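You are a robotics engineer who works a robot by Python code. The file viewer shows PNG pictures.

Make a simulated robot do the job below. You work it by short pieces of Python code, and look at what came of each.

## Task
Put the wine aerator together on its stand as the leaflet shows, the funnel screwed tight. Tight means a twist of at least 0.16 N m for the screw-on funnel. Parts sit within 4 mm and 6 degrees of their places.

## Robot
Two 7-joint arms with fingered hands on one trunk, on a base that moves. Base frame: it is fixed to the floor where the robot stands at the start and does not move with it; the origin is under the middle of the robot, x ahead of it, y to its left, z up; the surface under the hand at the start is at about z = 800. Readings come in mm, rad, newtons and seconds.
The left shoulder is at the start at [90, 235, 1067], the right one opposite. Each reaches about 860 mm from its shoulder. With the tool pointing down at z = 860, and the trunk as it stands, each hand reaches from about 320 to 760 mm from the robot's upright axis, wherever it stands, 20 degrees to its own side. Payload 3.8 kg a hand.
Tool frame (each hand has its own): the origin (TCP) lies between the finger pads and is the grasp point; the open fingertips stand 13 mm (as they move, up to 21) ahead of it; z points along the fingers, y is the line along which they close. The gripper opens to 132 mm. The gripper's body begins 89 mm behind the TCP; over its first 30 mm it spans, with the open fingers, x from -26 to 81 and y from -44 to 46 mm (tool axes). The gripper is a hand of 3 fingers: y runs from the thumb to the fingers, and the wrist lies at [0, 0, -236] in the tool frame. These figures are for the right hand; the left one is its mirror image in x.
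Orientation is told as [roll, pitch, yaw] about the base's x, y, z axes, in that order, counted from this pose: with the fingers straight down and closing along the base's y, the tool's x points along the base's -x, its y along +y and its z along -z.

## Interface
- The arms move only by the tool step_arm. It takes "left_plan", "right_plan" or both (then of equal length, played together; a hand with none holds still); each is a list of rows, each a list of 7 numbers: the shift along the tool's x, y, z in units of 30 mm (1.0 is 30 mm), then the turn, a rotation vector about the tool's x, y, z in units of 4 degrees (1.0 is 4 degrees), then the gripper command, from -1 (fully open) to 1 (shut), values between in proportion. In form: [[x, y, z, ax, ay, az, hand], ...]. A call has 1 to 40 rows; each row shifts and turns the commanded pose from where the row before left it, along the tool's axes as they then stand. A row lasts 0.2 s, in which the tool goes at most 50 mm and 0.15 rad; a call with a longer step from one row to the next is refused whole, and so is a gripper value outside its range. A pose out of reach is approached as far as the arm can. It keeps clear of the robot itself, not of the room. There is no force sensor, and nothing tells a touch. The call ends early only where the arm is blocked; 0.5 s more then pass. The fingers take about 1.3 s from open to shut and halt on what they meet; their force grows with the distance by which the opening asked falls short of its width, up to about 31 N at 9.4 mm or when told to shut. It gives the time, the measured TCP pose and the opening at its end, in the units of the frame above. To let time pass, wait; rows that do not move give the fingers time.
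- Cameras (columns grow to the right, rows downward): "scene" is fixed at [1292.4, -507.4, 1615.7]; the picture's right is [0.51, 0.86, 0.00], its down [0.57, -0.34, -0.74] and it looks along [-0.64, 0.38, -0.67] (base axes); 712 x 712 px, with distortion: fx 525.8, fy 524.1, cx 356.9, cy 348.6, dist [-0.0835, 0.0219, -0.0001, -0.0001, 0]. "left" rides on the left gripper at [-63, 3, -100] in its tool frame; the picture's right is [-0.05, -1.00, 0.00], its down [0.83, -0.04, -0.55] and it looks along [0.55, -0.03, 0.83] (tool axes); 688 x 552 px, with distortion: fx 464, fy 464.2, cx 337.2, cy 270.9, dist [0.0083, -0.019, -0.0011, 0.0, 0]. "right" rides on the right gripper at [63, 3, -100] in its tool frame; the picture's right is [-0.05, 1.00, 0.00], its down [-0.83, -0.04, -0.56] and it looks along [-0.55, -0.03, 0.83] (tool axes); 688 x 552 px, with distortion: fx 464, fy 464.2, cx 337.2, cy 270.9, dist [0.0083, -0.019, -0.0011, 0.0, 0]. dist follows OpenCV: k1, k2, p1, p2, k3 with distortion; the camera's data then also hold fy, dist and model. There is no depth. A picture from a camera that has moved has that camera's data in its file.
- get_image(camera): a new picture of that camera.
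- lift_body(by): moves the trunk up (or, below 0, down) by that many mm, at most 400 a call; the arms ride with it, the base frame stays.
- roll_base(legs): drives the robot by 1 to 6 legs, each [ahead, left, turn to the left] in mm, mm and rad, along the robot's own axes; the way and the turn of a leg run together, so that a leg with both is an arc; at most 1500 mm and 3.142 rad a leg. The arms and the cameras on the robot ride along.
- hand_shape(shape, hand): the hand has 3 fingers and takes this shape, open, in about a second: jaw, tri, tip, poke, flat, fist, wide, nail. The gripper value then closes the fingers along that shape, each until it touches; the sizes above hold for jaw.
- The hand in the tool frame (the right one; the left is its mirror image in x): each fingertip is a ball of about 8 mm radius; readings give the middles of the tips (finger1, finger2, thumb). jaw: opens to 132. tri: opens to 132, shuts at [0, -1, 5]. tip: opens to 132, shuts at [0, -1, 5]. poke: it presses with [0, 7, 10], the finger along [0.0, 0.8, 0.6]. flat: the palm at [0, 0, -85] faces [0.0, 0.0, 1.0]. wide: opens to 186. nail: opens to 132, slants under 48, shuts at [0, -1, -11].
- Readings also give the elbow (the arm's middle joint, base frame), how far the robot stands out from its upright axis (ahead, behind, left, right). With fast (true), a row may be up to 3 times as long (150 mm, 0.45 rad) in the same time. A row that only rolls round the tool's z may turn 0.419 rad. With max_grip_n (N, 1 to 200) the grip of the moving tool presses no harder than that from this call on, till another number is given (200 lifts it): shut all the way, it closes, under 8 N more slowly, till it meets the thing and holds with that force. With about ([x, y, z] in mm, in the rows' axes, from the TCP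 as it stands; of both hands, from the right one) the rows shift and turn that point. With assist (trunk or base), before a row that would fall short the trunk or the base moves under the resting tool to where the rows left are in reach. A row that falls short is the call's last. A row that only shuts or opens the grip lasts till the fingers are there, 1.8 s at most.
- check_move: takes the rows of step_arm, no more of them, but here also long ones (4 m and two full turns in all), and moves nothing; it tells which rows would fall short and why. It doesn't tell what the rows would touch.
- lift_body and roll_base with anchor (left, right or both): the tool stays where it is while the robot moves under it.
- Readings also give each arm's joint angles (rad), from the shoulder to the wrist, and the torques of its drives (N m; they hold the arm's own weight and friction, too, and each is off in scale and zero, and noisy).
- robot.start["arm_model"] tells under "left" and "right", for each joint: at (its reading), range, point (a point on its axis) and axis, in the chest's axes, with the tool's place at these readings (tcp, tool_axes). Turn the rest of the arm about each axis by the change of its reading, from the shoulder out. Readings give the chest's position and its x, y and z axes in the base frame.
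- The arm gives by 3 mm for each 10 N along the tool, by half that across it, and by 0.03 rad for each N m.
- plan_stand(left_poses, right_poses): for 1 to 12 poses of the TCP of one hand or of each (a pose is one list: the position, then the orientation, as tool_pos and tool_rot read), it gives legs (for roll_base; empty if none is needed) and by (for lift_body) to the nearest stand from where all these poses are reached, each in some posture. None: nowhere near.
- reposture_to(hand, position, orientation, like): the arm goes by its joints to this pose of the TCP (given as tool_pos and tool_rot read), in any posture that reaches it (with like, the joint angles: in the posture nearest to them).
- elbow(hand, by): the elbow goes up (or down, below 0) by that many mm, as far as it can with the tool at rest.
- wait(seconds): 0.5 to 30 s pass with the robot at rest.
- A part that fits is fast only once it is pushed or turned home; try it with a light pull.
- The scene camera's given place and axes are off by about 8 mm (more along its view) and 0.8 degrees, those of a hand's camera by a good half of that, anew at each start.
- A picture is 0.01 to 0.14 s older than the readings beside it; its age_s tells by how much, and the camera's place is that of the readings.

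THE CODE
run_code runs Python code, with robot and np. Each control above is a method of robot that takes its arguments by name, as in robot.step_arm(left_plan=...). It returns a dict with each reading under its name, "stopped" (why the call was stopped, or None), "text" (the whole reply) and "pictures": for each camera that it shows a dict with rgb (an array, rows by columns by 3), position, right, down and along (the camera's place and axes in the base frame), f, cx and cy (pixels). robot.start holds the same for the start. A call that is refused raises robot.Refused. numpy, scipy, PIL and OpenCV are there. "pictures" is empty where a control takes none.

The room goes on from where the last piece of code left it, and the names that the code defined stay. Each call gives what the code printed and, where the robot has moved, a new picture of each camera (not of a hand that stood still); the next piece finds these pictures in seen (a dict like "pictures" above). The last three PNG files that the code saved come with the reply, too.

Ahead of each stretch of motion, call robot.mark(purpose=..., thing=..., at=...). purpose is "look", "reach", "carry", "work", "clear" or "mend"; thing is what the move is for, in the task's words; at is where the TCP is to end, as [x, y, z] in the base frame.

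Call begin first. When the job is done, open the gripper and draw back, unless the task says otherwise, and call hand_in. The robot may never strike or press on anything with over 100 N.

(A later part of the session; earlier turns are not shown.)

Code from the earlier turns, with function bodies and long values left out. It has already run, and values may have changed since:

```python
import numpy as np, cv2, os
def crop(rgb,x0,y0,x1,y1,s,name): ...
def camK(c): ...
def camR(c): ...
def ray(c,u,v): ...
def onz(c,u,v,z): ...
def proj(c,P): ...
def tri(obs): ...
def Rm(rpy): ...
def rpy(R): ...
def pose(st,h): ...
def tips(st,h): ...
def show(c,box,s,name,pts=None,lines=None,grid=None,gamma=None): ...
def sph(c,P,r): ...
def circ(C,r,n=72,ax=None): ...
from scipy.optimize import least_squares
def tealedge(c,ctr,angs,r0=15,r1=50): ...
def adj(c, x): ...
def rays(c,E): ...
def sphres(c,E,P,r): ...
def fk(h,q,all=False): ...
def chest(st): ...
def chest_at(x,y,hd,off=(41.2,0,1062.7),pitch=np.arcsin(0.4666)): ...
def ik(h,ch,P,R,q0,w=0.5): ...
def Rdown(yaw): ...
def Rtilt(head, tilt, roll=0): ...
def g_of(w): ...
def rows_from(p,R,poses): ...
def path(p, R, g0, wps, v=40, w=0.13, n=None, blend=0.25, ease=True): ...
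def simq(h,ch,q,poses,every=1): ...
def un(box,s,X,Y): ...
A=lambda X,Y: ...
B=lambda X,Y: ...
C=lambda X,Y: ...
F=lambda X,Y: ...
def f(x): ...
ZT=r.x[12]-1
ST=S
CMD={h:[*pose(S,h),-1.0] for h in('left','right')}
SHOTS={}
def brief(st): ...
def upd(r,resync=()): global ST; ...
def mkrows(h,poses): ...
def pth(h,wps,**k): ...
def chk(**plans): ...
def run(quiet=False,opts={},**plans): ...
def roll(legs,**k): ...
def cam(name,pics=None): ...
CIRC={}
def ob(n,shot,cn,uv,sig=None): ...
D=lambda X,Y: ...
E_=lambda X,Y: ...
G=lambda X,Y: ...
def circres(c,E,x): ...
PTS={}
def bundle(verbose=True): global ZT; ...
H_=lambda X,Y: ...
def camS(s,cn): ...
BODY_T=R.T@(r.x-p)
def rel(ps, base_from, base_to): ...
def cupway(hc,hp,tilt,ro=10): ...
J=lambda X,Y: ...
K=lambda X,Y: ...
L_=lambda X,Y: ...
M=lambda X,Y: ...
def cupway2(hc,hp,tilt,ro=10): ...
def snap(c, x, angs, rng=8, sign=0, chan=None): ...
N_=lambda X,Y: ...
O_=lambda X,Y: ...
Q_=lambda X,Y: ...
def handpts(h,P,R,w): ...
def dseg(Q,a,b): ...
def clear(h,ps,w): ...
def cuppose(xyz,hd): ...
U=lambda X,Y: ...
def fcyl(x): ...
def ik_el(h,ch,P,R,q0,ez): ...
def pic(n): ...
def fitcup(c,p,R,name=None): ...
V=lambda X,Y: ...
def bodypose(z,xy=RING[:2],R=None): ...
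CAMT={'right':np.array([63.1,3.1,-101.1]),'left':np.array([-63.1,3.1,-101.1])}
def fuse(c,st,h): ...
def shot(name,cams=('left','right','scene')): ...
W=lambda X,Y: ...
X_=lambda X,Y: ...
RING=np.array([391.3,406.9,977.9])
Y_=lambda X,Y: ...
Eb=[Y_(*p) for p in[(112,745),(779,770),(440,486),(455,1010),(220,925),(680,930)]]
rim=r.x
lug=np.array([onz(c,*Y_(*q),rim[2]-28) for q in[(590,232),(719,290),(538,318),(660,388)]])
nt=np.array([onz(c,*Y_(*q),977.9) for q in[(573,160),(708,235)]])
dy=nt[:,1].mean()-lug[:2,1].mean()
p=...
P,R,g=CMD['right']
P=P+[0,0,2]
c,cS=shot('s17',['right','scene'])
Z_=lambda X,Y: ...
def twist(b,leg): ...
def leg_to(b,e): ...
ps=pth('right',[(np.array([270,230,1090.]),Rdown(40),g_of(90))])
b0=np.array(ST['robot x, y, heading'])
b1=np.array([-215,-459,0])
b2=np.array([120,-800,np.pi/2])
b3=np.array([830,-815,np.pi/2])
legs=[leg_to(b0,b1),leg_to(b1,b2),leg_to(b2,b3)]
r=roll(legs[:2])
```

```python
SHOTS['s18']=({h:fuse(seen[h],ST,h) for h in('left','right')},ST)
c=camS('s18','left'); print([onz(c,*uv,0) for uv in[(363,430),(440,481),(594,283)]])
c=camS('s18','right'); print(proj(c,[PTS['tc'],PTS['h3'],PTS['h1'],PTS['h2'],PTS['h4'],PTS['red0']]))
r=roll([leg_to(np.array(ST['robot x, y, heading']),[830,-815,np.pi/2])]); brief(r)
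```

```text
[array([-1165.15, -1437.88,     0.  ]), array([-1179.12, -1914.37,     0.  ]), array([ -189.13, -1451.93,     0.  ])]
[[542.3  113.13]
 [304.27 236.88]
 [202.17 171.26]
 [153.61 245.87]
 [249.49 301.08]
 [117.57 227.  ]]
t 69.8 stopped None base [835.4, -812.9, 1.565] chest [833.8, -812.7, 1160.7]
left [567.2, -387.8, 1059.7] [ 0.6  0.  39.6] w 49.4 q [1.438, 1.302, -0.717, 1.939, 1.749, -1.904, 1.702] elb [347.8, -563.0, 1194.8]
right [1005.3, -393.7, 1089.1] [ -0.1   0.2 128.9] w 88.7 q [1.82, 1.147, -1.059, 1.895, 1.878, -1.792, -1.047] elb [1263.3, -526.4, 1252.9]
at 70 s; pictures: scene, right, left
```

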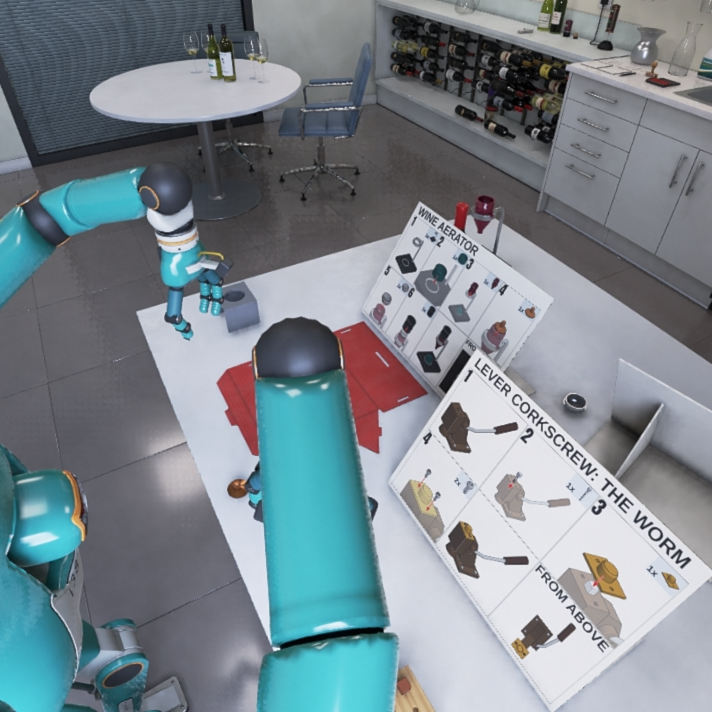

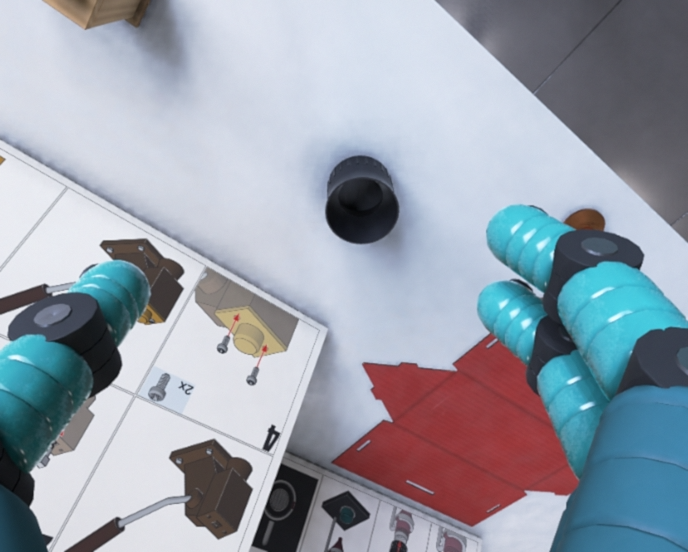

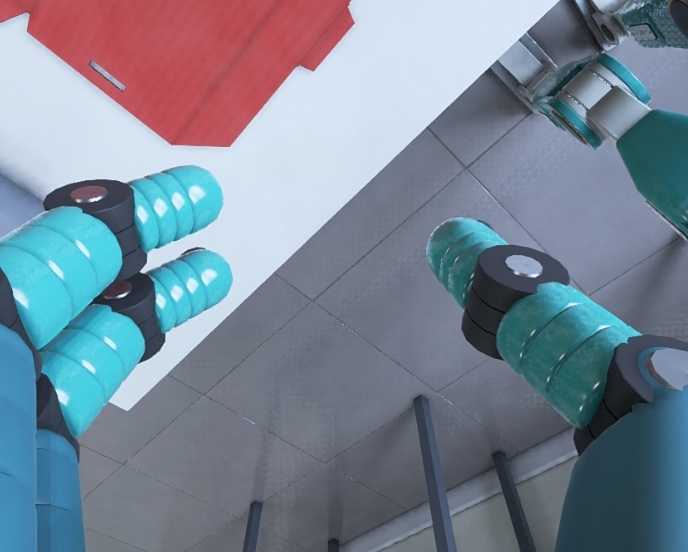

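```python
SHOTS['s19']=({h:fuse(seen[h],ST,h) for h in('left','right')},ST)
show(SHOTS['s19'][0]['right'],(310,140,420,260),8,'a.png',grid=10,gamma=0.55)
show(SHOTS['s17'][0]['scene'],(305,512,365,580),14,'b.png',grid=5,gamma=0.6)
show(SHOTS['s17'][0]['scene'],(220,470,256,506),24,'c.png',grid=5,gamma=0.8)
```

```text
at 70 s; pictures: a.png, b.png, c.png
```

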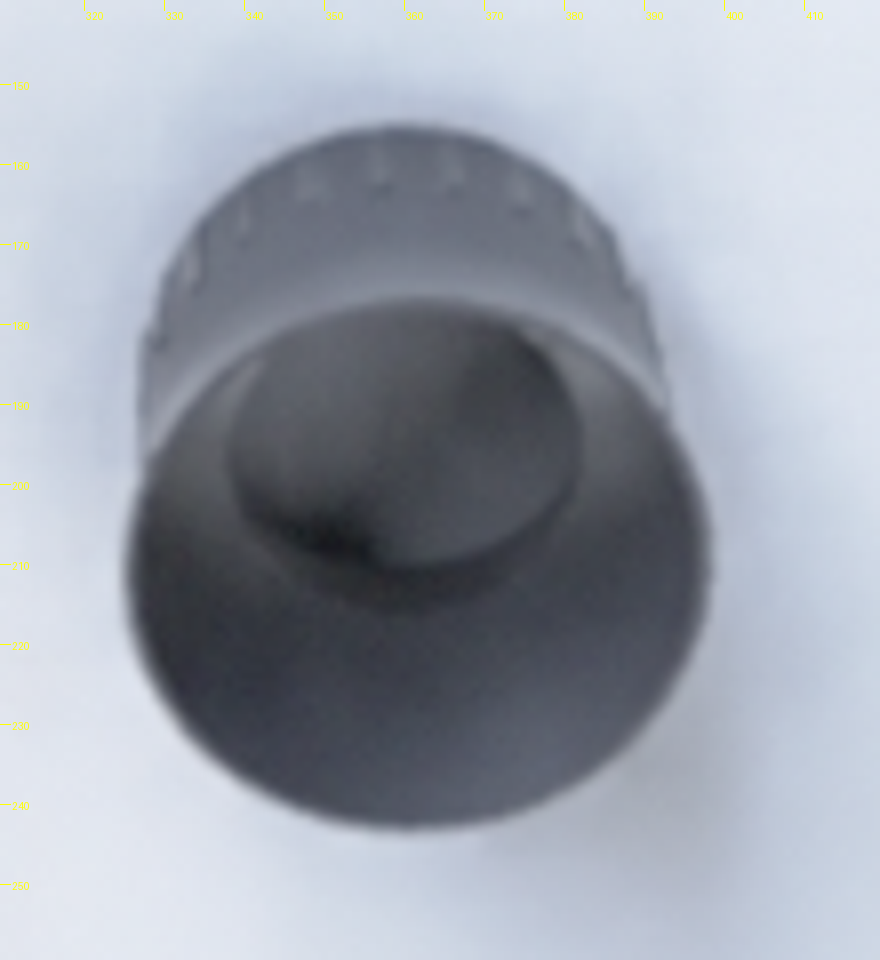

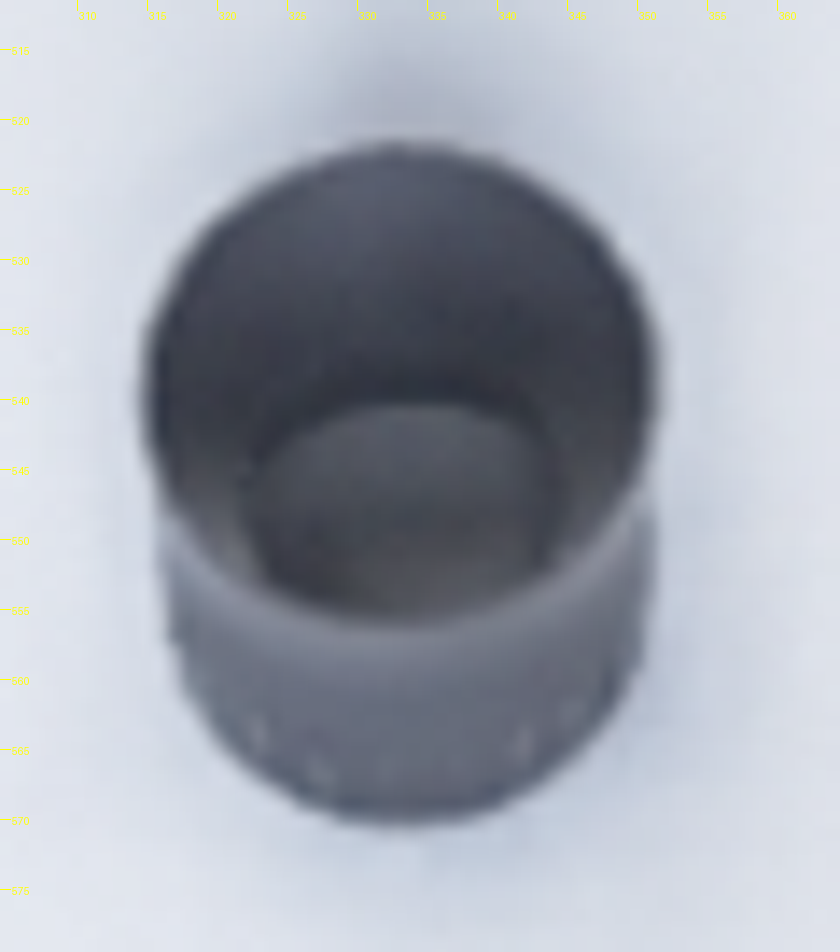

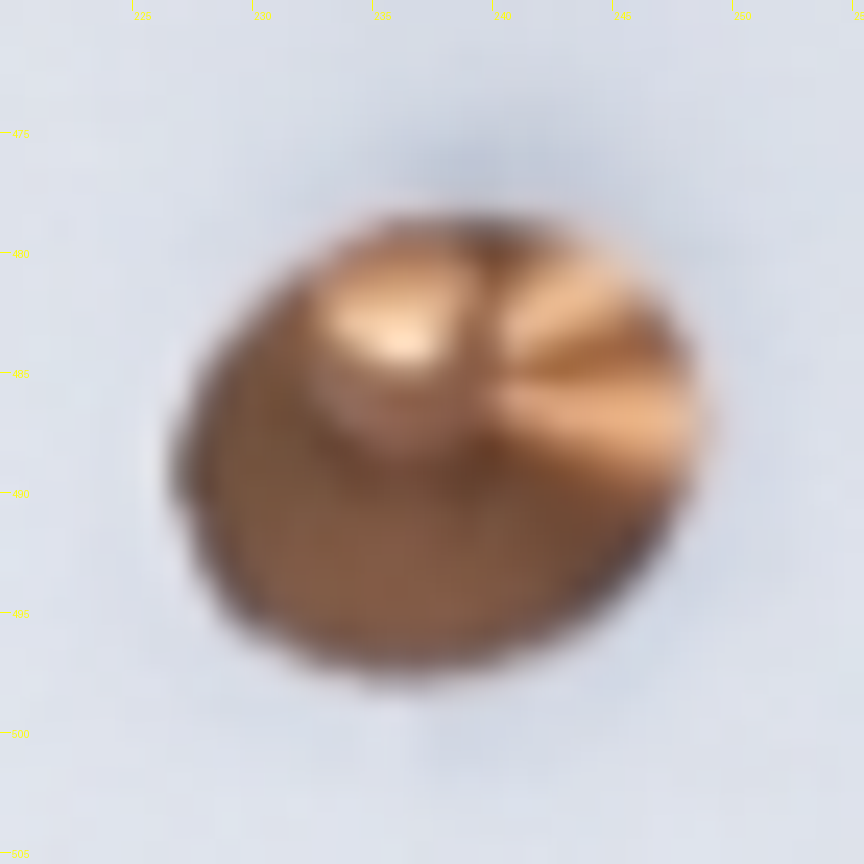

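```python
a1=lambda X,Y:un((310,140),8,X,Y); a2=lambda X,Y:un((305,512),14,X,Y); a3=lambda X,Y:un((220,470),24,X,Y)
CIRC['ftop']=dict(x=[933,-332,855,28],obs=[('s19','right',[a1(*p) for p in[(124,575),(712,560),(415,833),(420,292),(200,750),(640,745),(150,460),(675,425)]]),('s17','scene',[a2(*p) for p in[(140,395),(662,375),(405,142),(405,636),(215,215),(590,208)]])])
CIRC['fbot']=dict(x=[933,-332,802,28],obs=[('s19','right',[a1(*p) for p in[(405,122),(250,180),(555,175),(165,275),(635,280)]]),('s17','scene',[a2(*p) for p in[(405,828),(250,770),(560,770),(180,685),(635,685)]])])
CIRC.pop('bodyrim'); bundle()
cs2=cam('scene'); Ed=[a3(*p) for p in[(170,470),(712,420),(480,210),(410,688),(240,620),(620,605),(650,270),(260,315)]]
r=least_squares(lambda x:circres(cs2,Ed,np.r_[x[:2],ZT+1.5,x[2]]),[740,-422,18]); print('diffuser',r.x); dx=r.x
print('knob',[onz(cs2,*a3(395,325),z) for z in(815,820,825)])
fx=CIRC['ftop']['x']
RL=Rdown(65); RR_=Rdown(135)
pl=pth('left',[(np.array([dx[0],dx[1],890.]),RL,g_of(34))],n=8); pr=pth('right',[(np.array([fx[0],fx[1],915.]),RR_,g_of(88))],n=8)
chk(left=pl+[(np.array([dx[0],dx[1],822.]),RL,0)],right=pr+[(np.array([fx[0],fx[1],835.]),RR_,0)])
simq('left',chest(ST),np.array(ST['left_joint angles']),pl,7); simq('right',chest(ST),np.array(ST['right_joint angles']),pr,7)
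Q1,r1=handpts('left',[dx[0],dx[1],822.],RL,34); Q2,r2=handpts('right',[fx[0],fx[1],835.],RR_,88); print((np.linalg.norm(Q1[:,None]-Q2[None],axis=2)-r1[:,None]-r2[None]).min())
```

```text
scene [-2.27 -3.07  4.12 -0.44  0.15 -0.46] +- [2.51 3.42 1.73 0.16 0.11 0.07]
right [ 5.75 -9.65 -1.33 -0.09  0.13  0.13] +- [0.68 0.57 0.64 0.11 0.12 0.11]
left [ 4.26 -0.24  5.96 -0.14 -0.6   0.32] +- [0.68 0.64 0.86 0.2  0.24 0.26]
ZT 801.2826597700883 0.9626362205721474 rms 0.4113354221913101
cuprim [699.7  504.26 824.5   24.9 ] +- [0.79 0.7  0.88 0.18]
ringout [391.19 406.79 977.89  33.05] +- [0.6  0.53 0.87 0.21]
seat [392.17 407.21 820.58  30.51] +- [0.96 0.6  1.24 0.3 ]
rim2 [ 391.09  406.86 1007.33   23.38] +- [0.75 0.7  1.22 0.24]
ftop [ 927.43 -331.07  847.93   29.81] +- [2.57 2.31 6.87 0.55]
fbot [ 927.93 -331.5   798.29   28.27] +- [2.71 2.28 7.64 0.82]
outliers [('ringout', 's0', 'left', array([-1.3, -0. ,  0.5,  0.9,  0.3, -0.3, -0.5, -0.3,  0.2,  0.4,  1.6,  0.5]))]
diffuser [ 735.95 -420.88   20.14]
knob [array([ 732.59, -421.68,  815.  ]), array([ 736.06, -422.21,  820.  ]), array([ 739.52, -422.74,  825.  ])]
every row is in reach
left fingertips at the last pose, as now bent (base frame): [[712.0, -397.0, 818.0], [702.0, -418.0, 818.0], [768.0, -436.0, 819.0]]
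right fingertips at the last pose, as now bent (base frame): [[900.0, -376.0, 830.0], [882.0, -359.0, 830.0], [966.0, -292.0, 831.0]]
0 [ 579. -390. 1048.] [ 1.43  1.28 -0.73  1.96  1.73 -1.88  1.77] err 0.0 elbow [ 351. -558. 1188.]
7 [ 736. -421.  890.] [ 1.33  0.83 -1.01  2.03  1.37 -1.72  2.56] err 0.0 elbow [ 448. -492. 1087.]
0 [1000. -389. 1077.] [ 1.8   1.12 -1.07  1.89  1.85 -1.77 -1.05] err 0.0 elbow [1260. -518. 1246.]
7 [ 927. -331.  915.] [ 1.63  0.81 -1.26  1.66  1.54 -1.54 -1.17] err 0.0 elbow [1192. -470. 1162.]
93.72558905131494
at 70 s; pictures: scene
```

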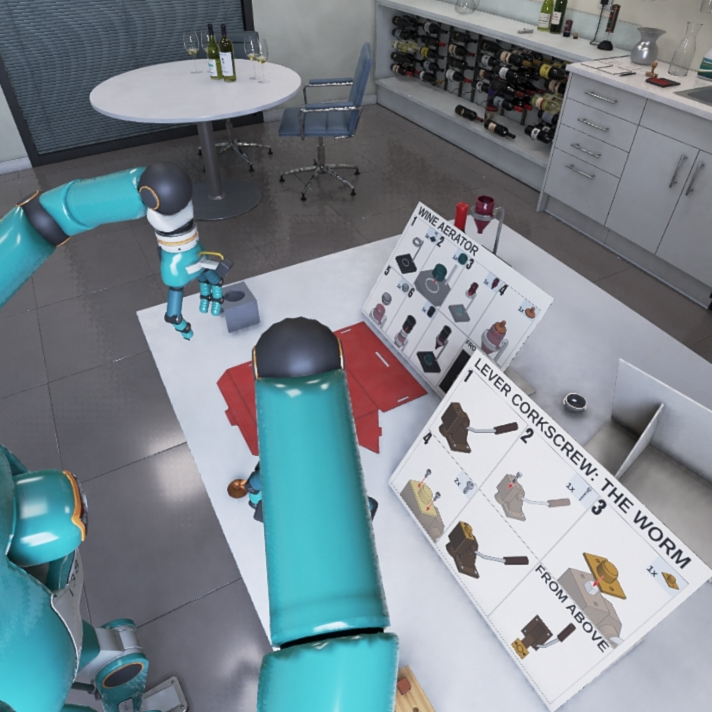

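```python
RL=Rdown(50)
pl=pth('left',[(np.array([dx[0],dx[1],875.]),RL,g_of(34))],n=8); pr=pth('right',[(np.array([fx[0],fx[1],905.]),RR_,g_of(88))],n=8)
robot.mark(purpose='reach',thing='diffuser and funnel',at=[736,-421,822])
r=run(left=pl,right=pr); brief(r); print(r['left_fingertips'],r['right_fingertips'])
cL,cR,cS=shot('s20')
u=proj(cL,[736,-421,810])[0].astype(int); bL=(u[0]-80,u[1]-80,u[0]+80,u[1]+80); show(cL,bL,6,'a.png',grid=10,gamma=0.7,lines=[proj(cL,circ([dx[0],dx[1],ZT+1.5],dx[2]))])
u=proj(cR,[927,-331,835])[0].astype(int); bR=(u[0]-120,u[1]-120,u[0]+120,u[1]+130); show(cR,bR,4,'b.png',grid=10,gamma=0.55,lines=[proj(cR,circ(fx[:3],fx[3]))]); print(bL,bR)
c3=camS('s3','right')
for z in (880,875,870,865,860): print(z,[np.hypot(*(onz(c3,*H_(*q),z)[:2]-[273.6,-240.5])) for q in[(455,800),(330,745),(580,750),(455,770)]])
```

```text
left err [ 1.95 -1.42 -0.6 ] [ 0.17 -0.07 -0.04]
right err [ 1.07 -0.13 -0.1 ] [-0.08 -0.08 -0.07]
t 72.0 stopped None base [835.6, -812.9, 1.565] chest [832.7, -812.9, 1160.6]
left [737.9, -422.3, 874.4] [ 0.1 -0.2 50. ] w 34.0 q [1.389, 0.853, -1.134, 2.03, 1.375, -1.613, 2.318] elb [447.1, -488.6, 1103.5]
right [928.5, -331.2, 904.9] [  0.    0.1 134.9] w 88.7 q [1.602, 0.805, -1.253, 1.662, 1.52, -1.532, -1.169] elb [1190.4, -469.4, 1155.1]
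[[-12.1, 25.2, 4.7], [12.6, 26.4, 5.5], [-0.6, -26.2, 4.5]] [[11.9, 53.4, 5.5], [-12.4, 51.9, 5.2], [0.2, -54.4, 4.7]]
(np.int64(244), np.int64(82), np.int64(404), np.int64(242)) (np.int64(205), np.int64(67), np.int64(445), np.int64(317))
880 [np.float64(14.92251518670789), np.float64(15.084785111179214), np.float64(16.506296154372965), np.float64(10.743064558140924)]
875 [np.float64(18.66426914071785), np.float64(17.675311550481), np.float64(18.71260458809821), np.float64(14.296606982132182)]
870 [np.float64(22.410673449492975), np.float64(20.543859542842444), np.float64(21.257161628318663), np.float64(17.85769950667996)]
865 [np.float64(26.15973022042652), np.float64(23.58922044873188), np.float64(24.03276644087634), np.float64(21.422577284453)]
860 [np.float64(29.910442069521732), np.float64(26.751076759544897), np.float64(26.968173786859637), np.float64(24.989620419566336)]
at 72 s; pictures: scene, right, left, a.png, b.png
```

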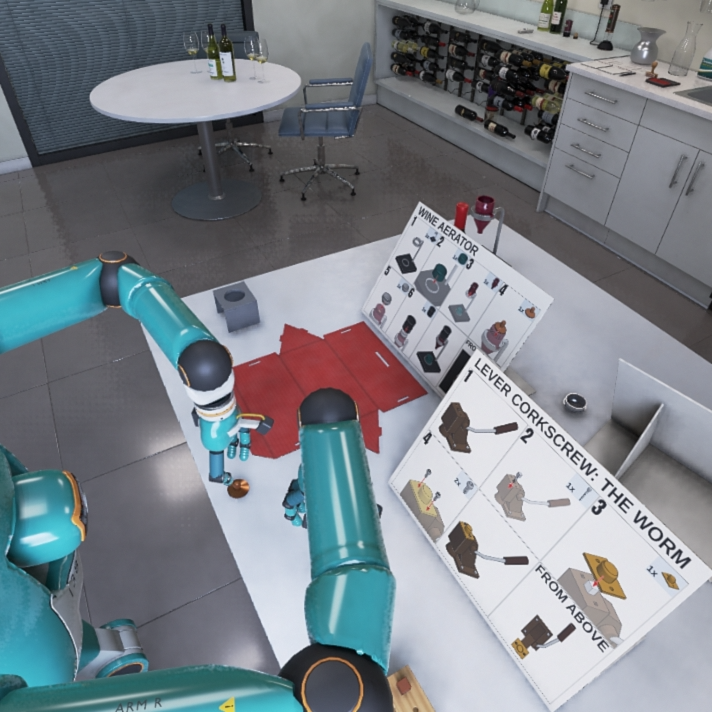

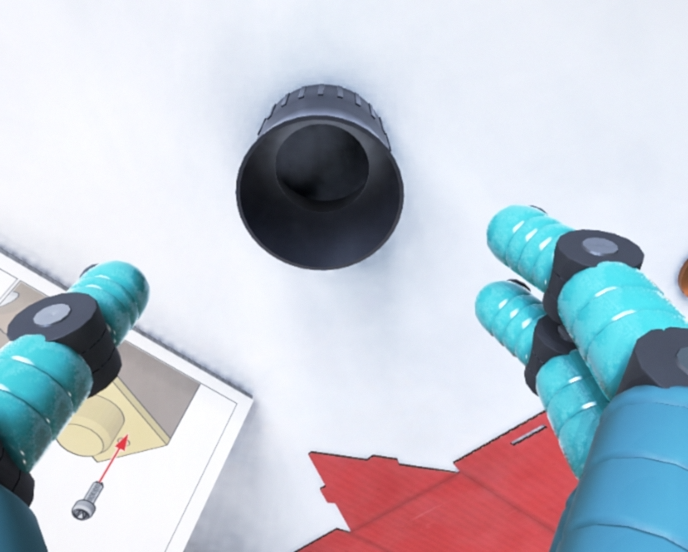

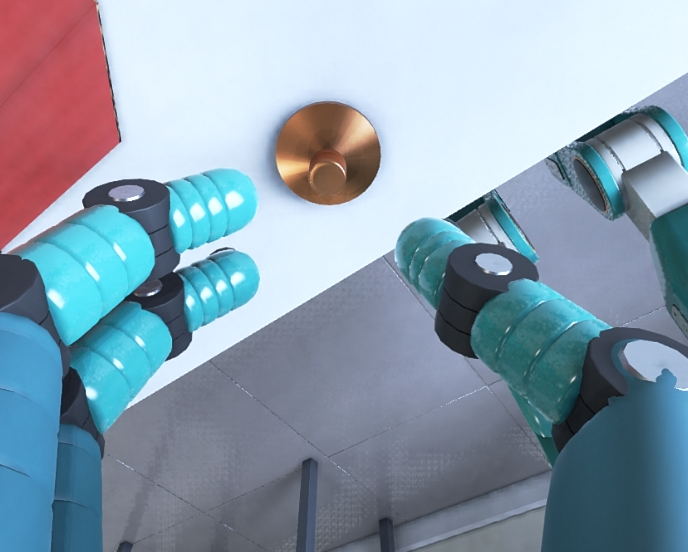

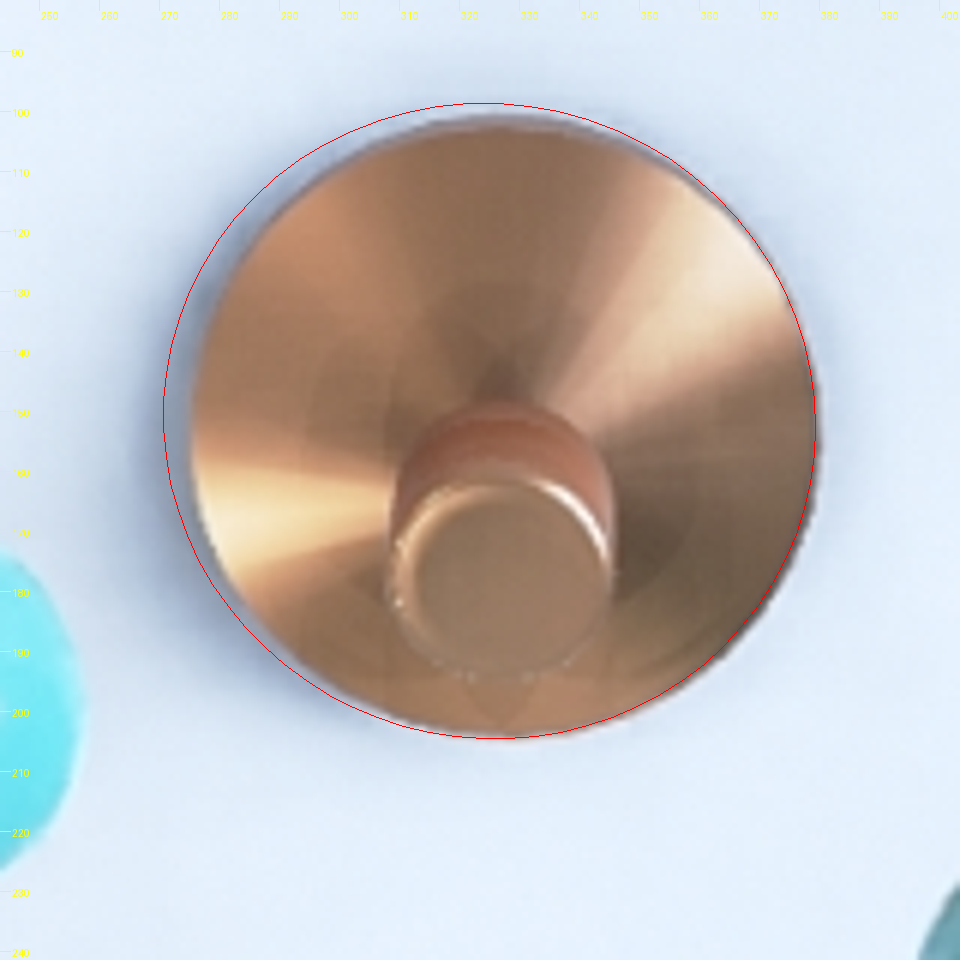

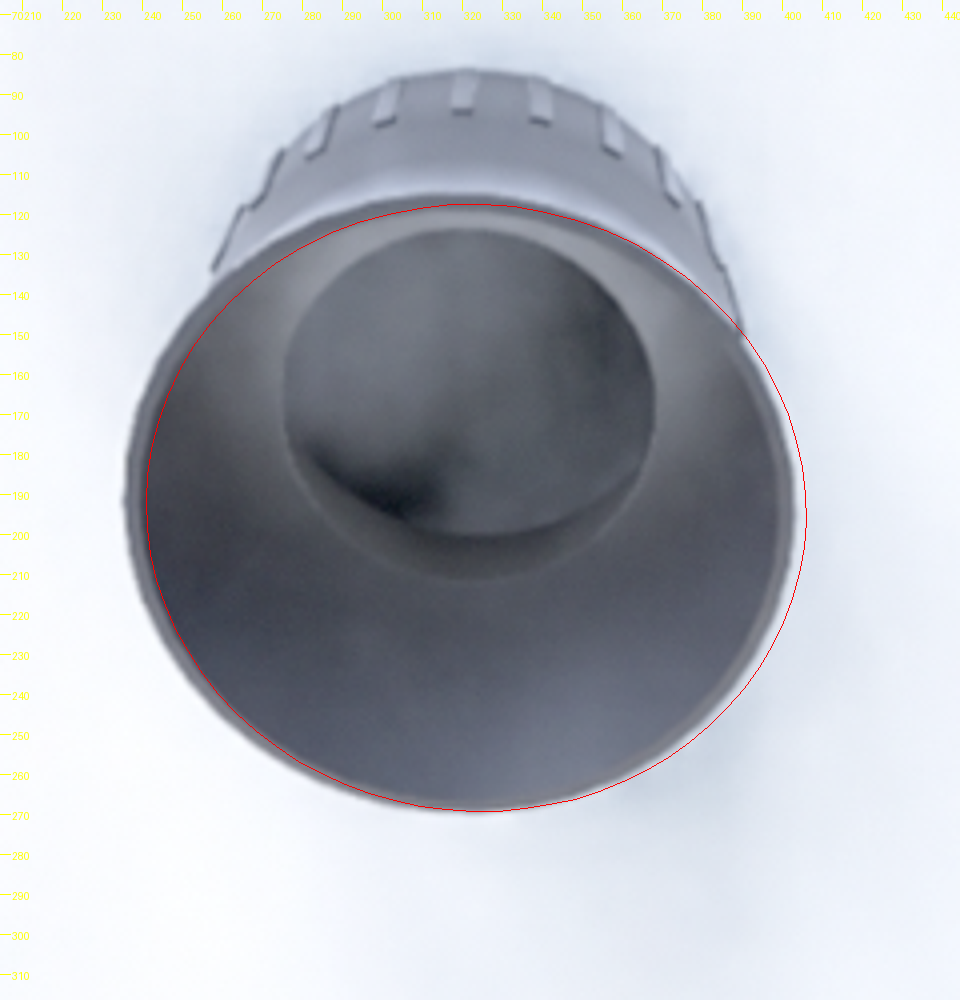

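```python
b1_=lambda X,Y:un((244,82),6,X,Y); b2_=lambda X,Y:un((205,67),4,X,Y)
CIRC['ftop']['obs'].append(('s20','right',[b2_(*p) for p in[(124,495),(797,510),(460,192),(475,815),(215,272),(700,280),(230,718),(700,722)]]))
CIRC['fbot']['obs'].append(('s20','right',[b2_(*p) for p in[(468,69),(365,90),(570,92),(300,135),(635,135)]]))
CIRC['disc']=dict(x=[736,-421,803,19.5],obs=[('s20','left',[b1_(*p) for p in[(190,425),(822,440),(505,127),(500,738),(285,212),(725,212),(285,650),(730,645)]]),('s17','scene',Ed)])
bundle()
c=camS('s20','left'); d=CIRC['disc']['x']
r=least_squares(lambda x:circres(c,[b1_(*p) for p in[(190,425),(822,440),(505,127),(500,738),(285,212),(725,212),(285,650),(730,645)]],np.r_[x[:2],ZT+2,x[2]]),[736,-421,19]); print('disc',r.x); d=r.x
r=least_squares(lambda x:circres(c,[b1_(*p) for p in[(388,575),(617,575),(502,462),(502,683),(420,495),(585,495),(425,655),(580,655)]],np.r_[d[:2],x]),[820,6]); print('knob top',r.x,r.fun); KN=r.x
r=least_squares(lambda x:circres(c,[b1_(*p) for p in[(502,400),(430,428),(575,428),(396,485),(609,485)]],np.r_[d[:2],x]),[810,6]); print('knob foot',r.x,r.fun)
c=camS('s20','right'); f=CIRC['ftop']['x']
r=least_squares(lambda x:circres(c,[b2_(*p) for p in[(281,400),(657,400),(468,228),(470,588),(335,278),(605,278)]],np.r_[f[:2],x]),[825,18]); print('throat',r.x,r.fun)
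r=least_squares(lambda x:circres(c,[b2_(*p) for p in[(463,113),(385,124),(541,123),(315,157),(612,155)]],np.r_[f[:2],x[0],29.]),[815]); print('rib top',r.x,r.fun)
```

```text
scene [-2.79 -2.47  3.75 -0.43  0.16 -0.46] +- [1.9  3.01 1.55 0.15 0.09 0.06]
right [ 6.12 -9.58 -1.23 -0.06  0.06  0.12] +- [0.65 0.54 0.63 0.1  0.11 0.1 ]
left [ 4.12 -0.4   5.62 -0.16 -0.57  0.3 ] +- [0.68 0.63 0.85 0.19 0.24 0.25]
ZT 800.997561622045 0.8728376394867322 rms 0.4420319444374221
cuprim [699.85 504.22 824.49  24.95] +- [0.77 0.69 0.87 0.18]
ringout [391.25 406.97 977.79  33.09] +- [0.57 0.52 0.86 0.2 ]
seat [392.21 407.22 820.77  30.53] +- [0.93 0.6  1.23 0.3 ]
rim2 [ 391.03  406.99 1007.26   23.38] +- [0.74 0.69 1.22 0.24]
ftop [ 929.65 -332.66  852.16   29.54] +- [0.88 0.84 2.11 0.33]
fbot [ 929.64 -332.18  800.19   27.79] +- [0.94 0.87 2.76 0.64]
disc [ 736.37 -421.54  802.69   19.58] +- [0.97 0.58 1.93 0.24]
outliers [('ringout', 's0', 'left', array([-1.3, -0. ,  0.5,  0.9,  0.3, -0.3, -0.5, -0.3,  0.1,  0.4,  1.6,  0.4])), ('ftop', 's20', 'right', array([ 0.2,  0.2,  1. , -1.2, -1.7, -0.9,  0.7,  0.2]))]
disc [ 736.45 -421.46   19.5 ]
knob top [822.74   6.52] [ 1.07 -0.55 -0.11 -0.16  0.7  -0.72  0.25 -0.51]
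knob foot [812.3   6.4] [-0.08  0.27 -0.09  0.07 -0.18]
throat [825.67  18.87] [ 0.26  0.27  0.44 -0.19  0.17 -0.98]
rib top [825.91] [-0.37 -0.19 -0.36  0.72  0.45]
at 72 s; pictures: none, as the robot has not moved
```

```python
def err(h):
    # present offset of the hand from my commanded pose, from the reading and the camera's place
    p,R=pose(ST,h); return p-CMD[h][0]
eL=np.mean([pose(ST,'left')[0],SHOTS['s20'][0]['left']['position']-pose(ST,'left')[1]@CAMT['left']],axis=0)-CMD['left'][0]
eR=np.mean([pose(ST,'right')[0],SHOTS['s20'][0]['right']['position']-pose(ST,'right')[1]@CAMT['right']],axis=0)-CMD['right'][0]; print(eL,eR)
tL=np.array([736.4,-421.5,823.6])-RL@[0,2.3,0]-0.7*eL; tR=np.array([929.65,-332.5,830.5])-RR_@[0,0.5,0]-0.7*eR
pl=pth('left',[(tL+[0,0,20],RL,g_of(28)),(tL,RL,g_of(24))],n=5); pr=pth('right',[(tR+[0,0,35],RR_,g_of(80)),(tR,RR_,g_of(74))],n=5)
r=run(left=pl,right=pr); print(tips(r,'left'),tips(r,'right'))
cL,cR=shot('s21',['left','right'])
show(cL,(200,130,460,370),4,'a.png',grid=10,gamma=0.8,lines=[proj(cL,circ([736.45,-421.46,803],19.5)),proj(cL,circ([736.45,-421.46,822.7],6.5))]+[sph(cL,P,8) for P in tips(r,'left')])
```

```text
[ 1.7  -1.17 -0.87] [ 1.17 -0.25  0.02]
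left err [ 0.53 -1.24  1.19] [ 0.17 -0.07 -0.04]
right err [1.01 0.97 0.11] [ 0.    0.   -0.18]
[[ 729.45 -400.95  821.26]
 [ 714.28 -419.94  820.78]
 [ 753.22 -437.64  821.48]] [[ 906.88 -371.66  825.6 ]
 [ 890.39 -353.78  826.1 ]
 [ 962.55 -298.72  826.3 ]]
at 74 s; pictures: scene, right, left, a.png
```

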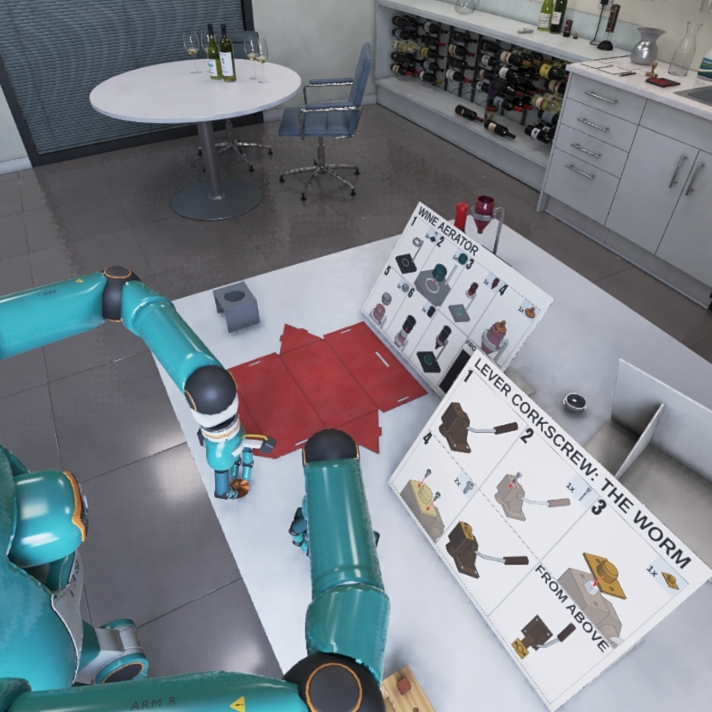

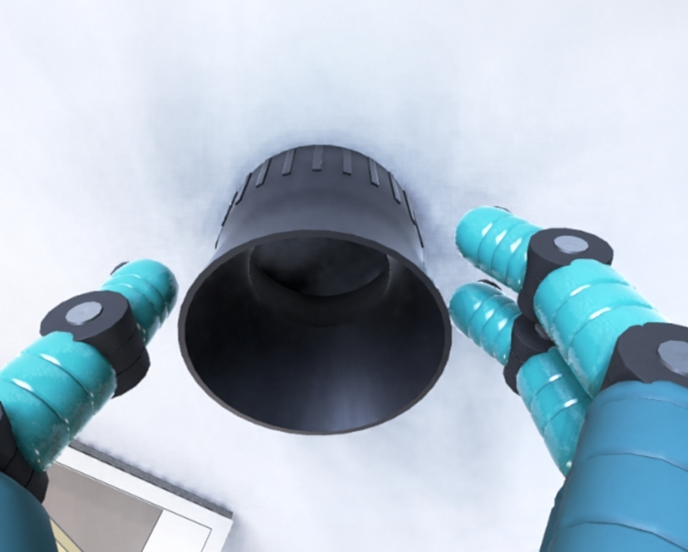

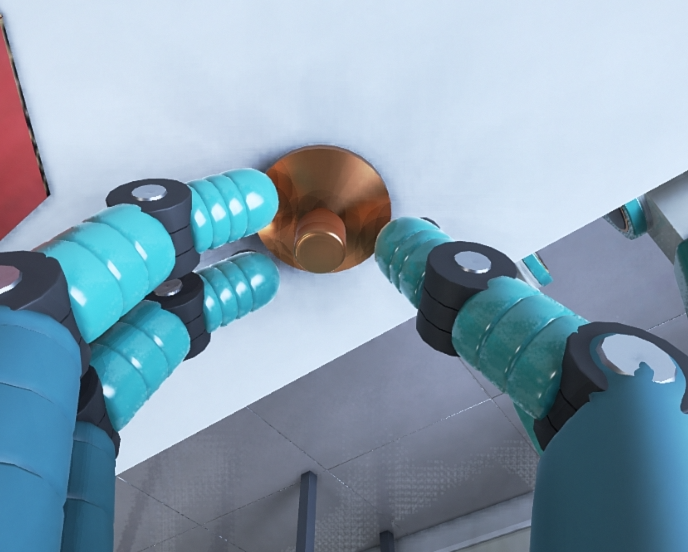

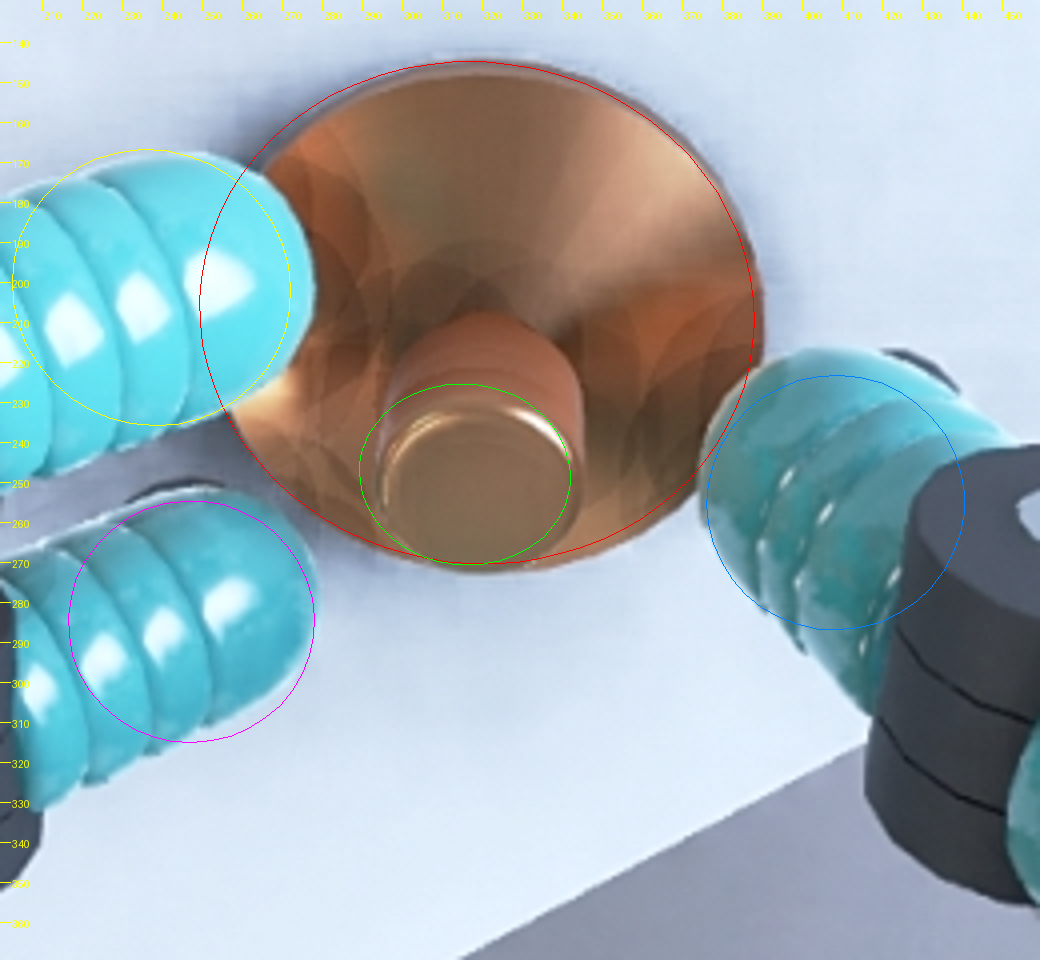

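```python
tL=CMD['left'][0]+[0,0,-2.8]
r=run(left=[(tL,RL,g_of(20)),(tL,RL,1.0)],opts=dict(max_grip_n=5)); print(r['left_gripper_width'],r['left_fingertips'],tips(r,'left'))
r=run(right=[(CMD['right'][0],RR_,1.0)],opts=dict(max_grip_n=16)); print(r['right_gripper_width'],r['right_fingertips'],r['left_gripper_width'],r['left_fingertips'])
cL,cR=shot('s22',['left','right'])
show(cL,(200,130,460,370),4,'a.png',grid=10,gamma=0.8)
show(cR,(140,120,500,460),3,'b.png',grid=20,gamma=0.6)
```

```text
left err [0.33 0.06 1.39] [ 0.17 -0.07 -0.04]
0.0 [[-12.1, 9.2, 5.7], [12.2, 9.3, 5.6], [-0.7, -9.4, 3.8]] [[ 738.05 -406.9   817.15]
 [ 722.34 -425.44  817.17]
 [ 744.95 -427.6   818.99]]
right err [1.11 0.97 0.01] [ 0.    0.   -0.18]
48.8 [[11.5, 33.2, 5.5], [-12.1, 33.0, 4.0], [0.3, -33.5, 4.2]] 0.0 [[-12.8, 7.7, 5.3], [12.2, 9.3, 5.6], [-0.3, -7.4, 4.2]]
at 77 s; pictures: scene, right, left, a.png, b.png
```

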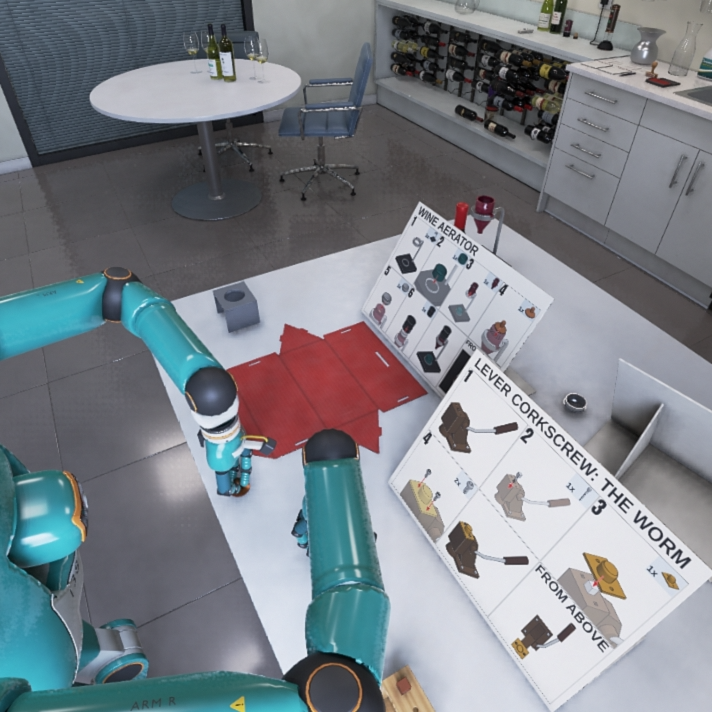

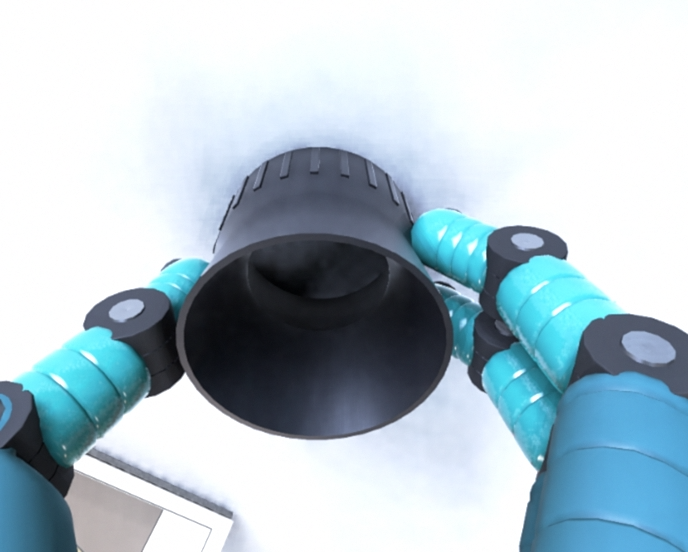

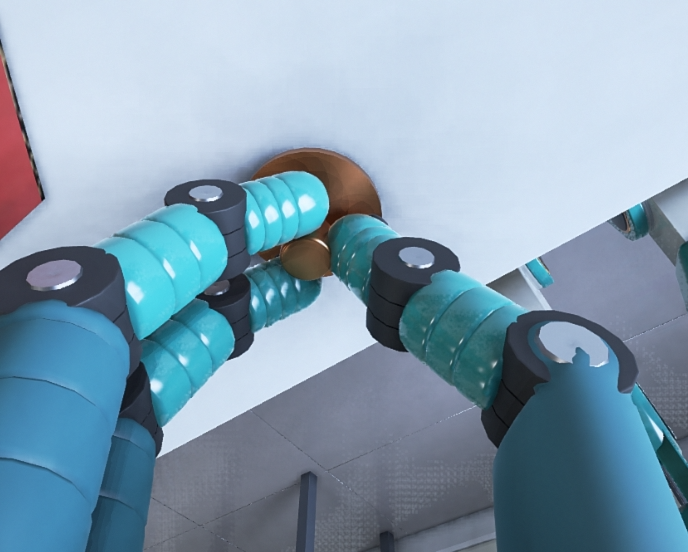

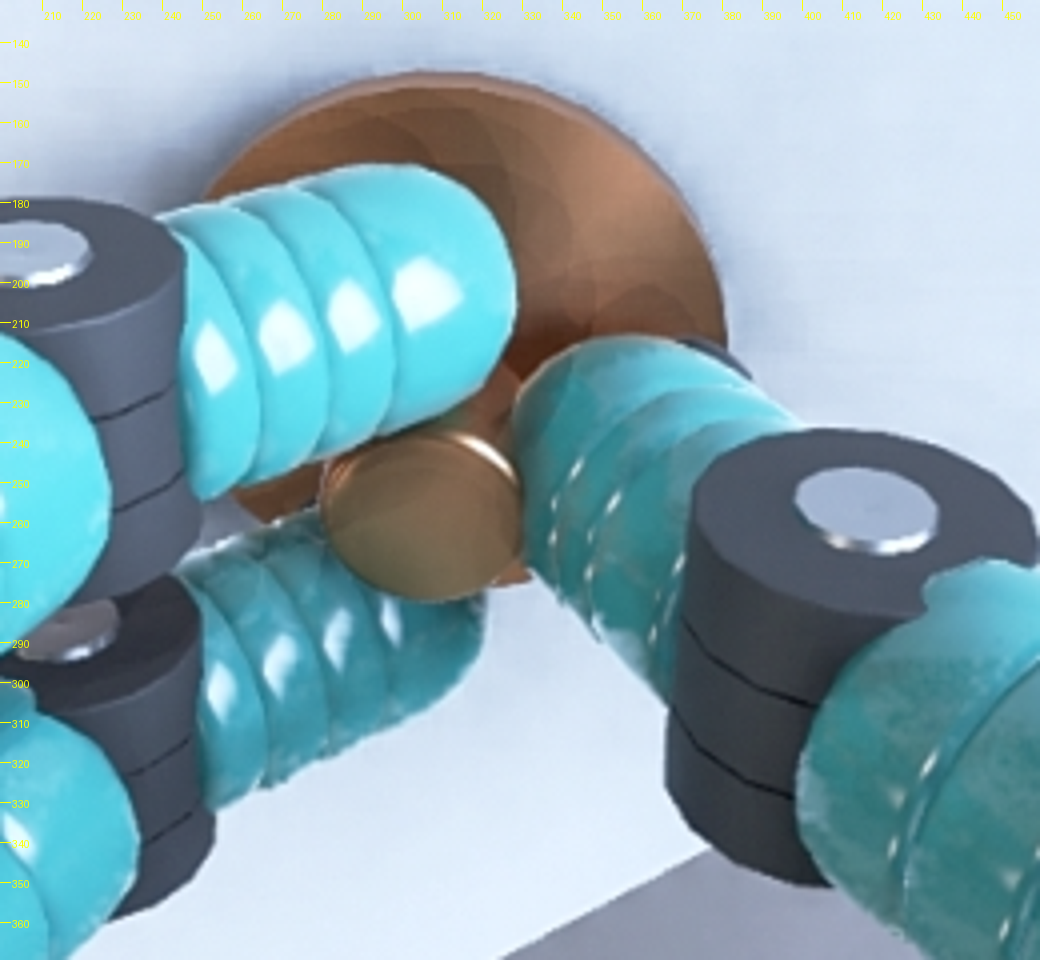

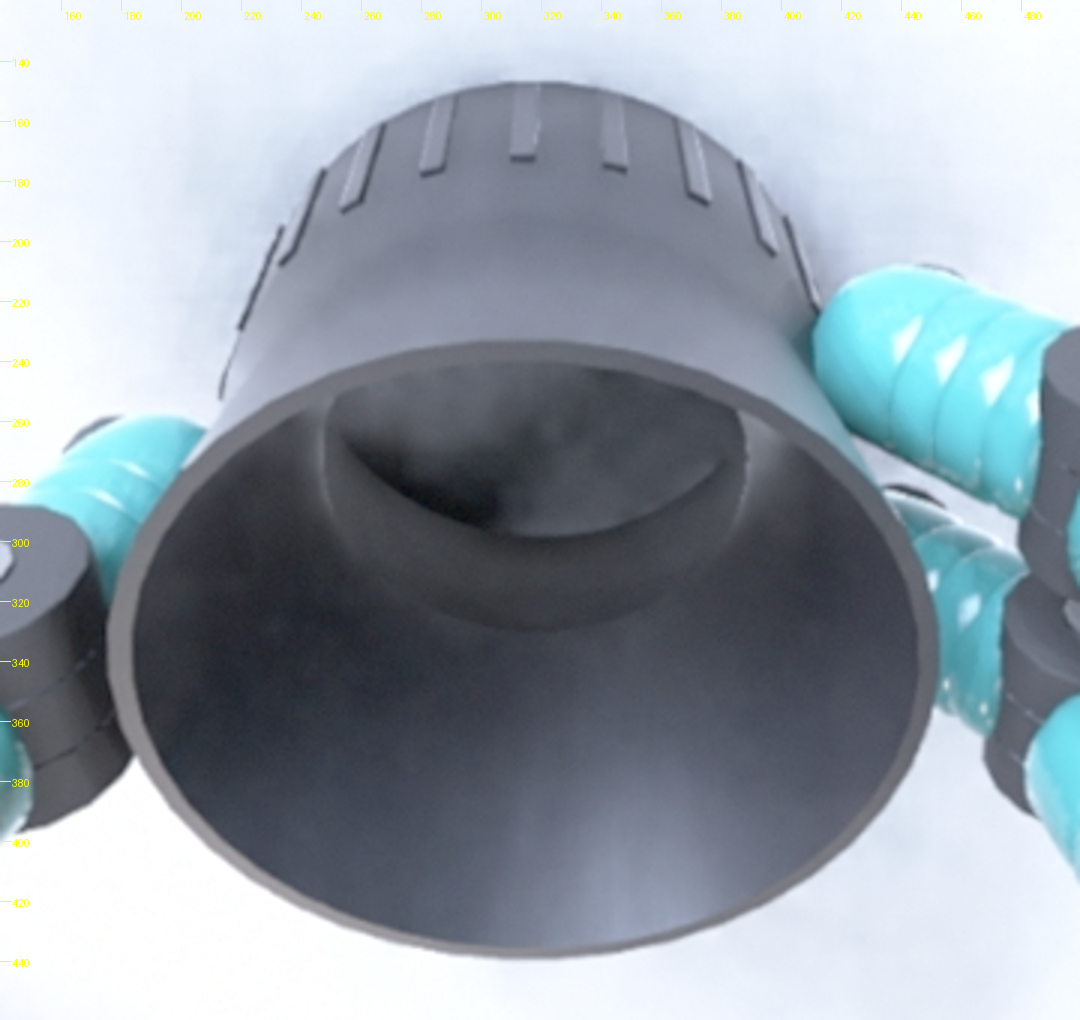

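```python
robot.mark(purpose='mend',thing='diffuser',at=tL.tolist())
r=run(left=[(tL,RL,g_of(18))]); print(r['left_gripper_width'],r['left_fingertips'])
cL,=shot('s23',['left'])
show(cL,(200,130,460,370),4,'a.png',grid=10,gamma=0.8,lines=[proj(cL,circ([736.45,-421.46,803],19.5)),proj(cL,circ([736.45,-421.46,822.7],6.5))])
```

```text
left err [0.33 0.16 1.29] [ 0.17 -0.07 -0.04]
19.8 [[-12.0, 18.9, 4.7], [12.4, 18.9, 4.7], [0.0, -17.4, 4.1]]
at 78 s; pictures: scene, left, a.png
```

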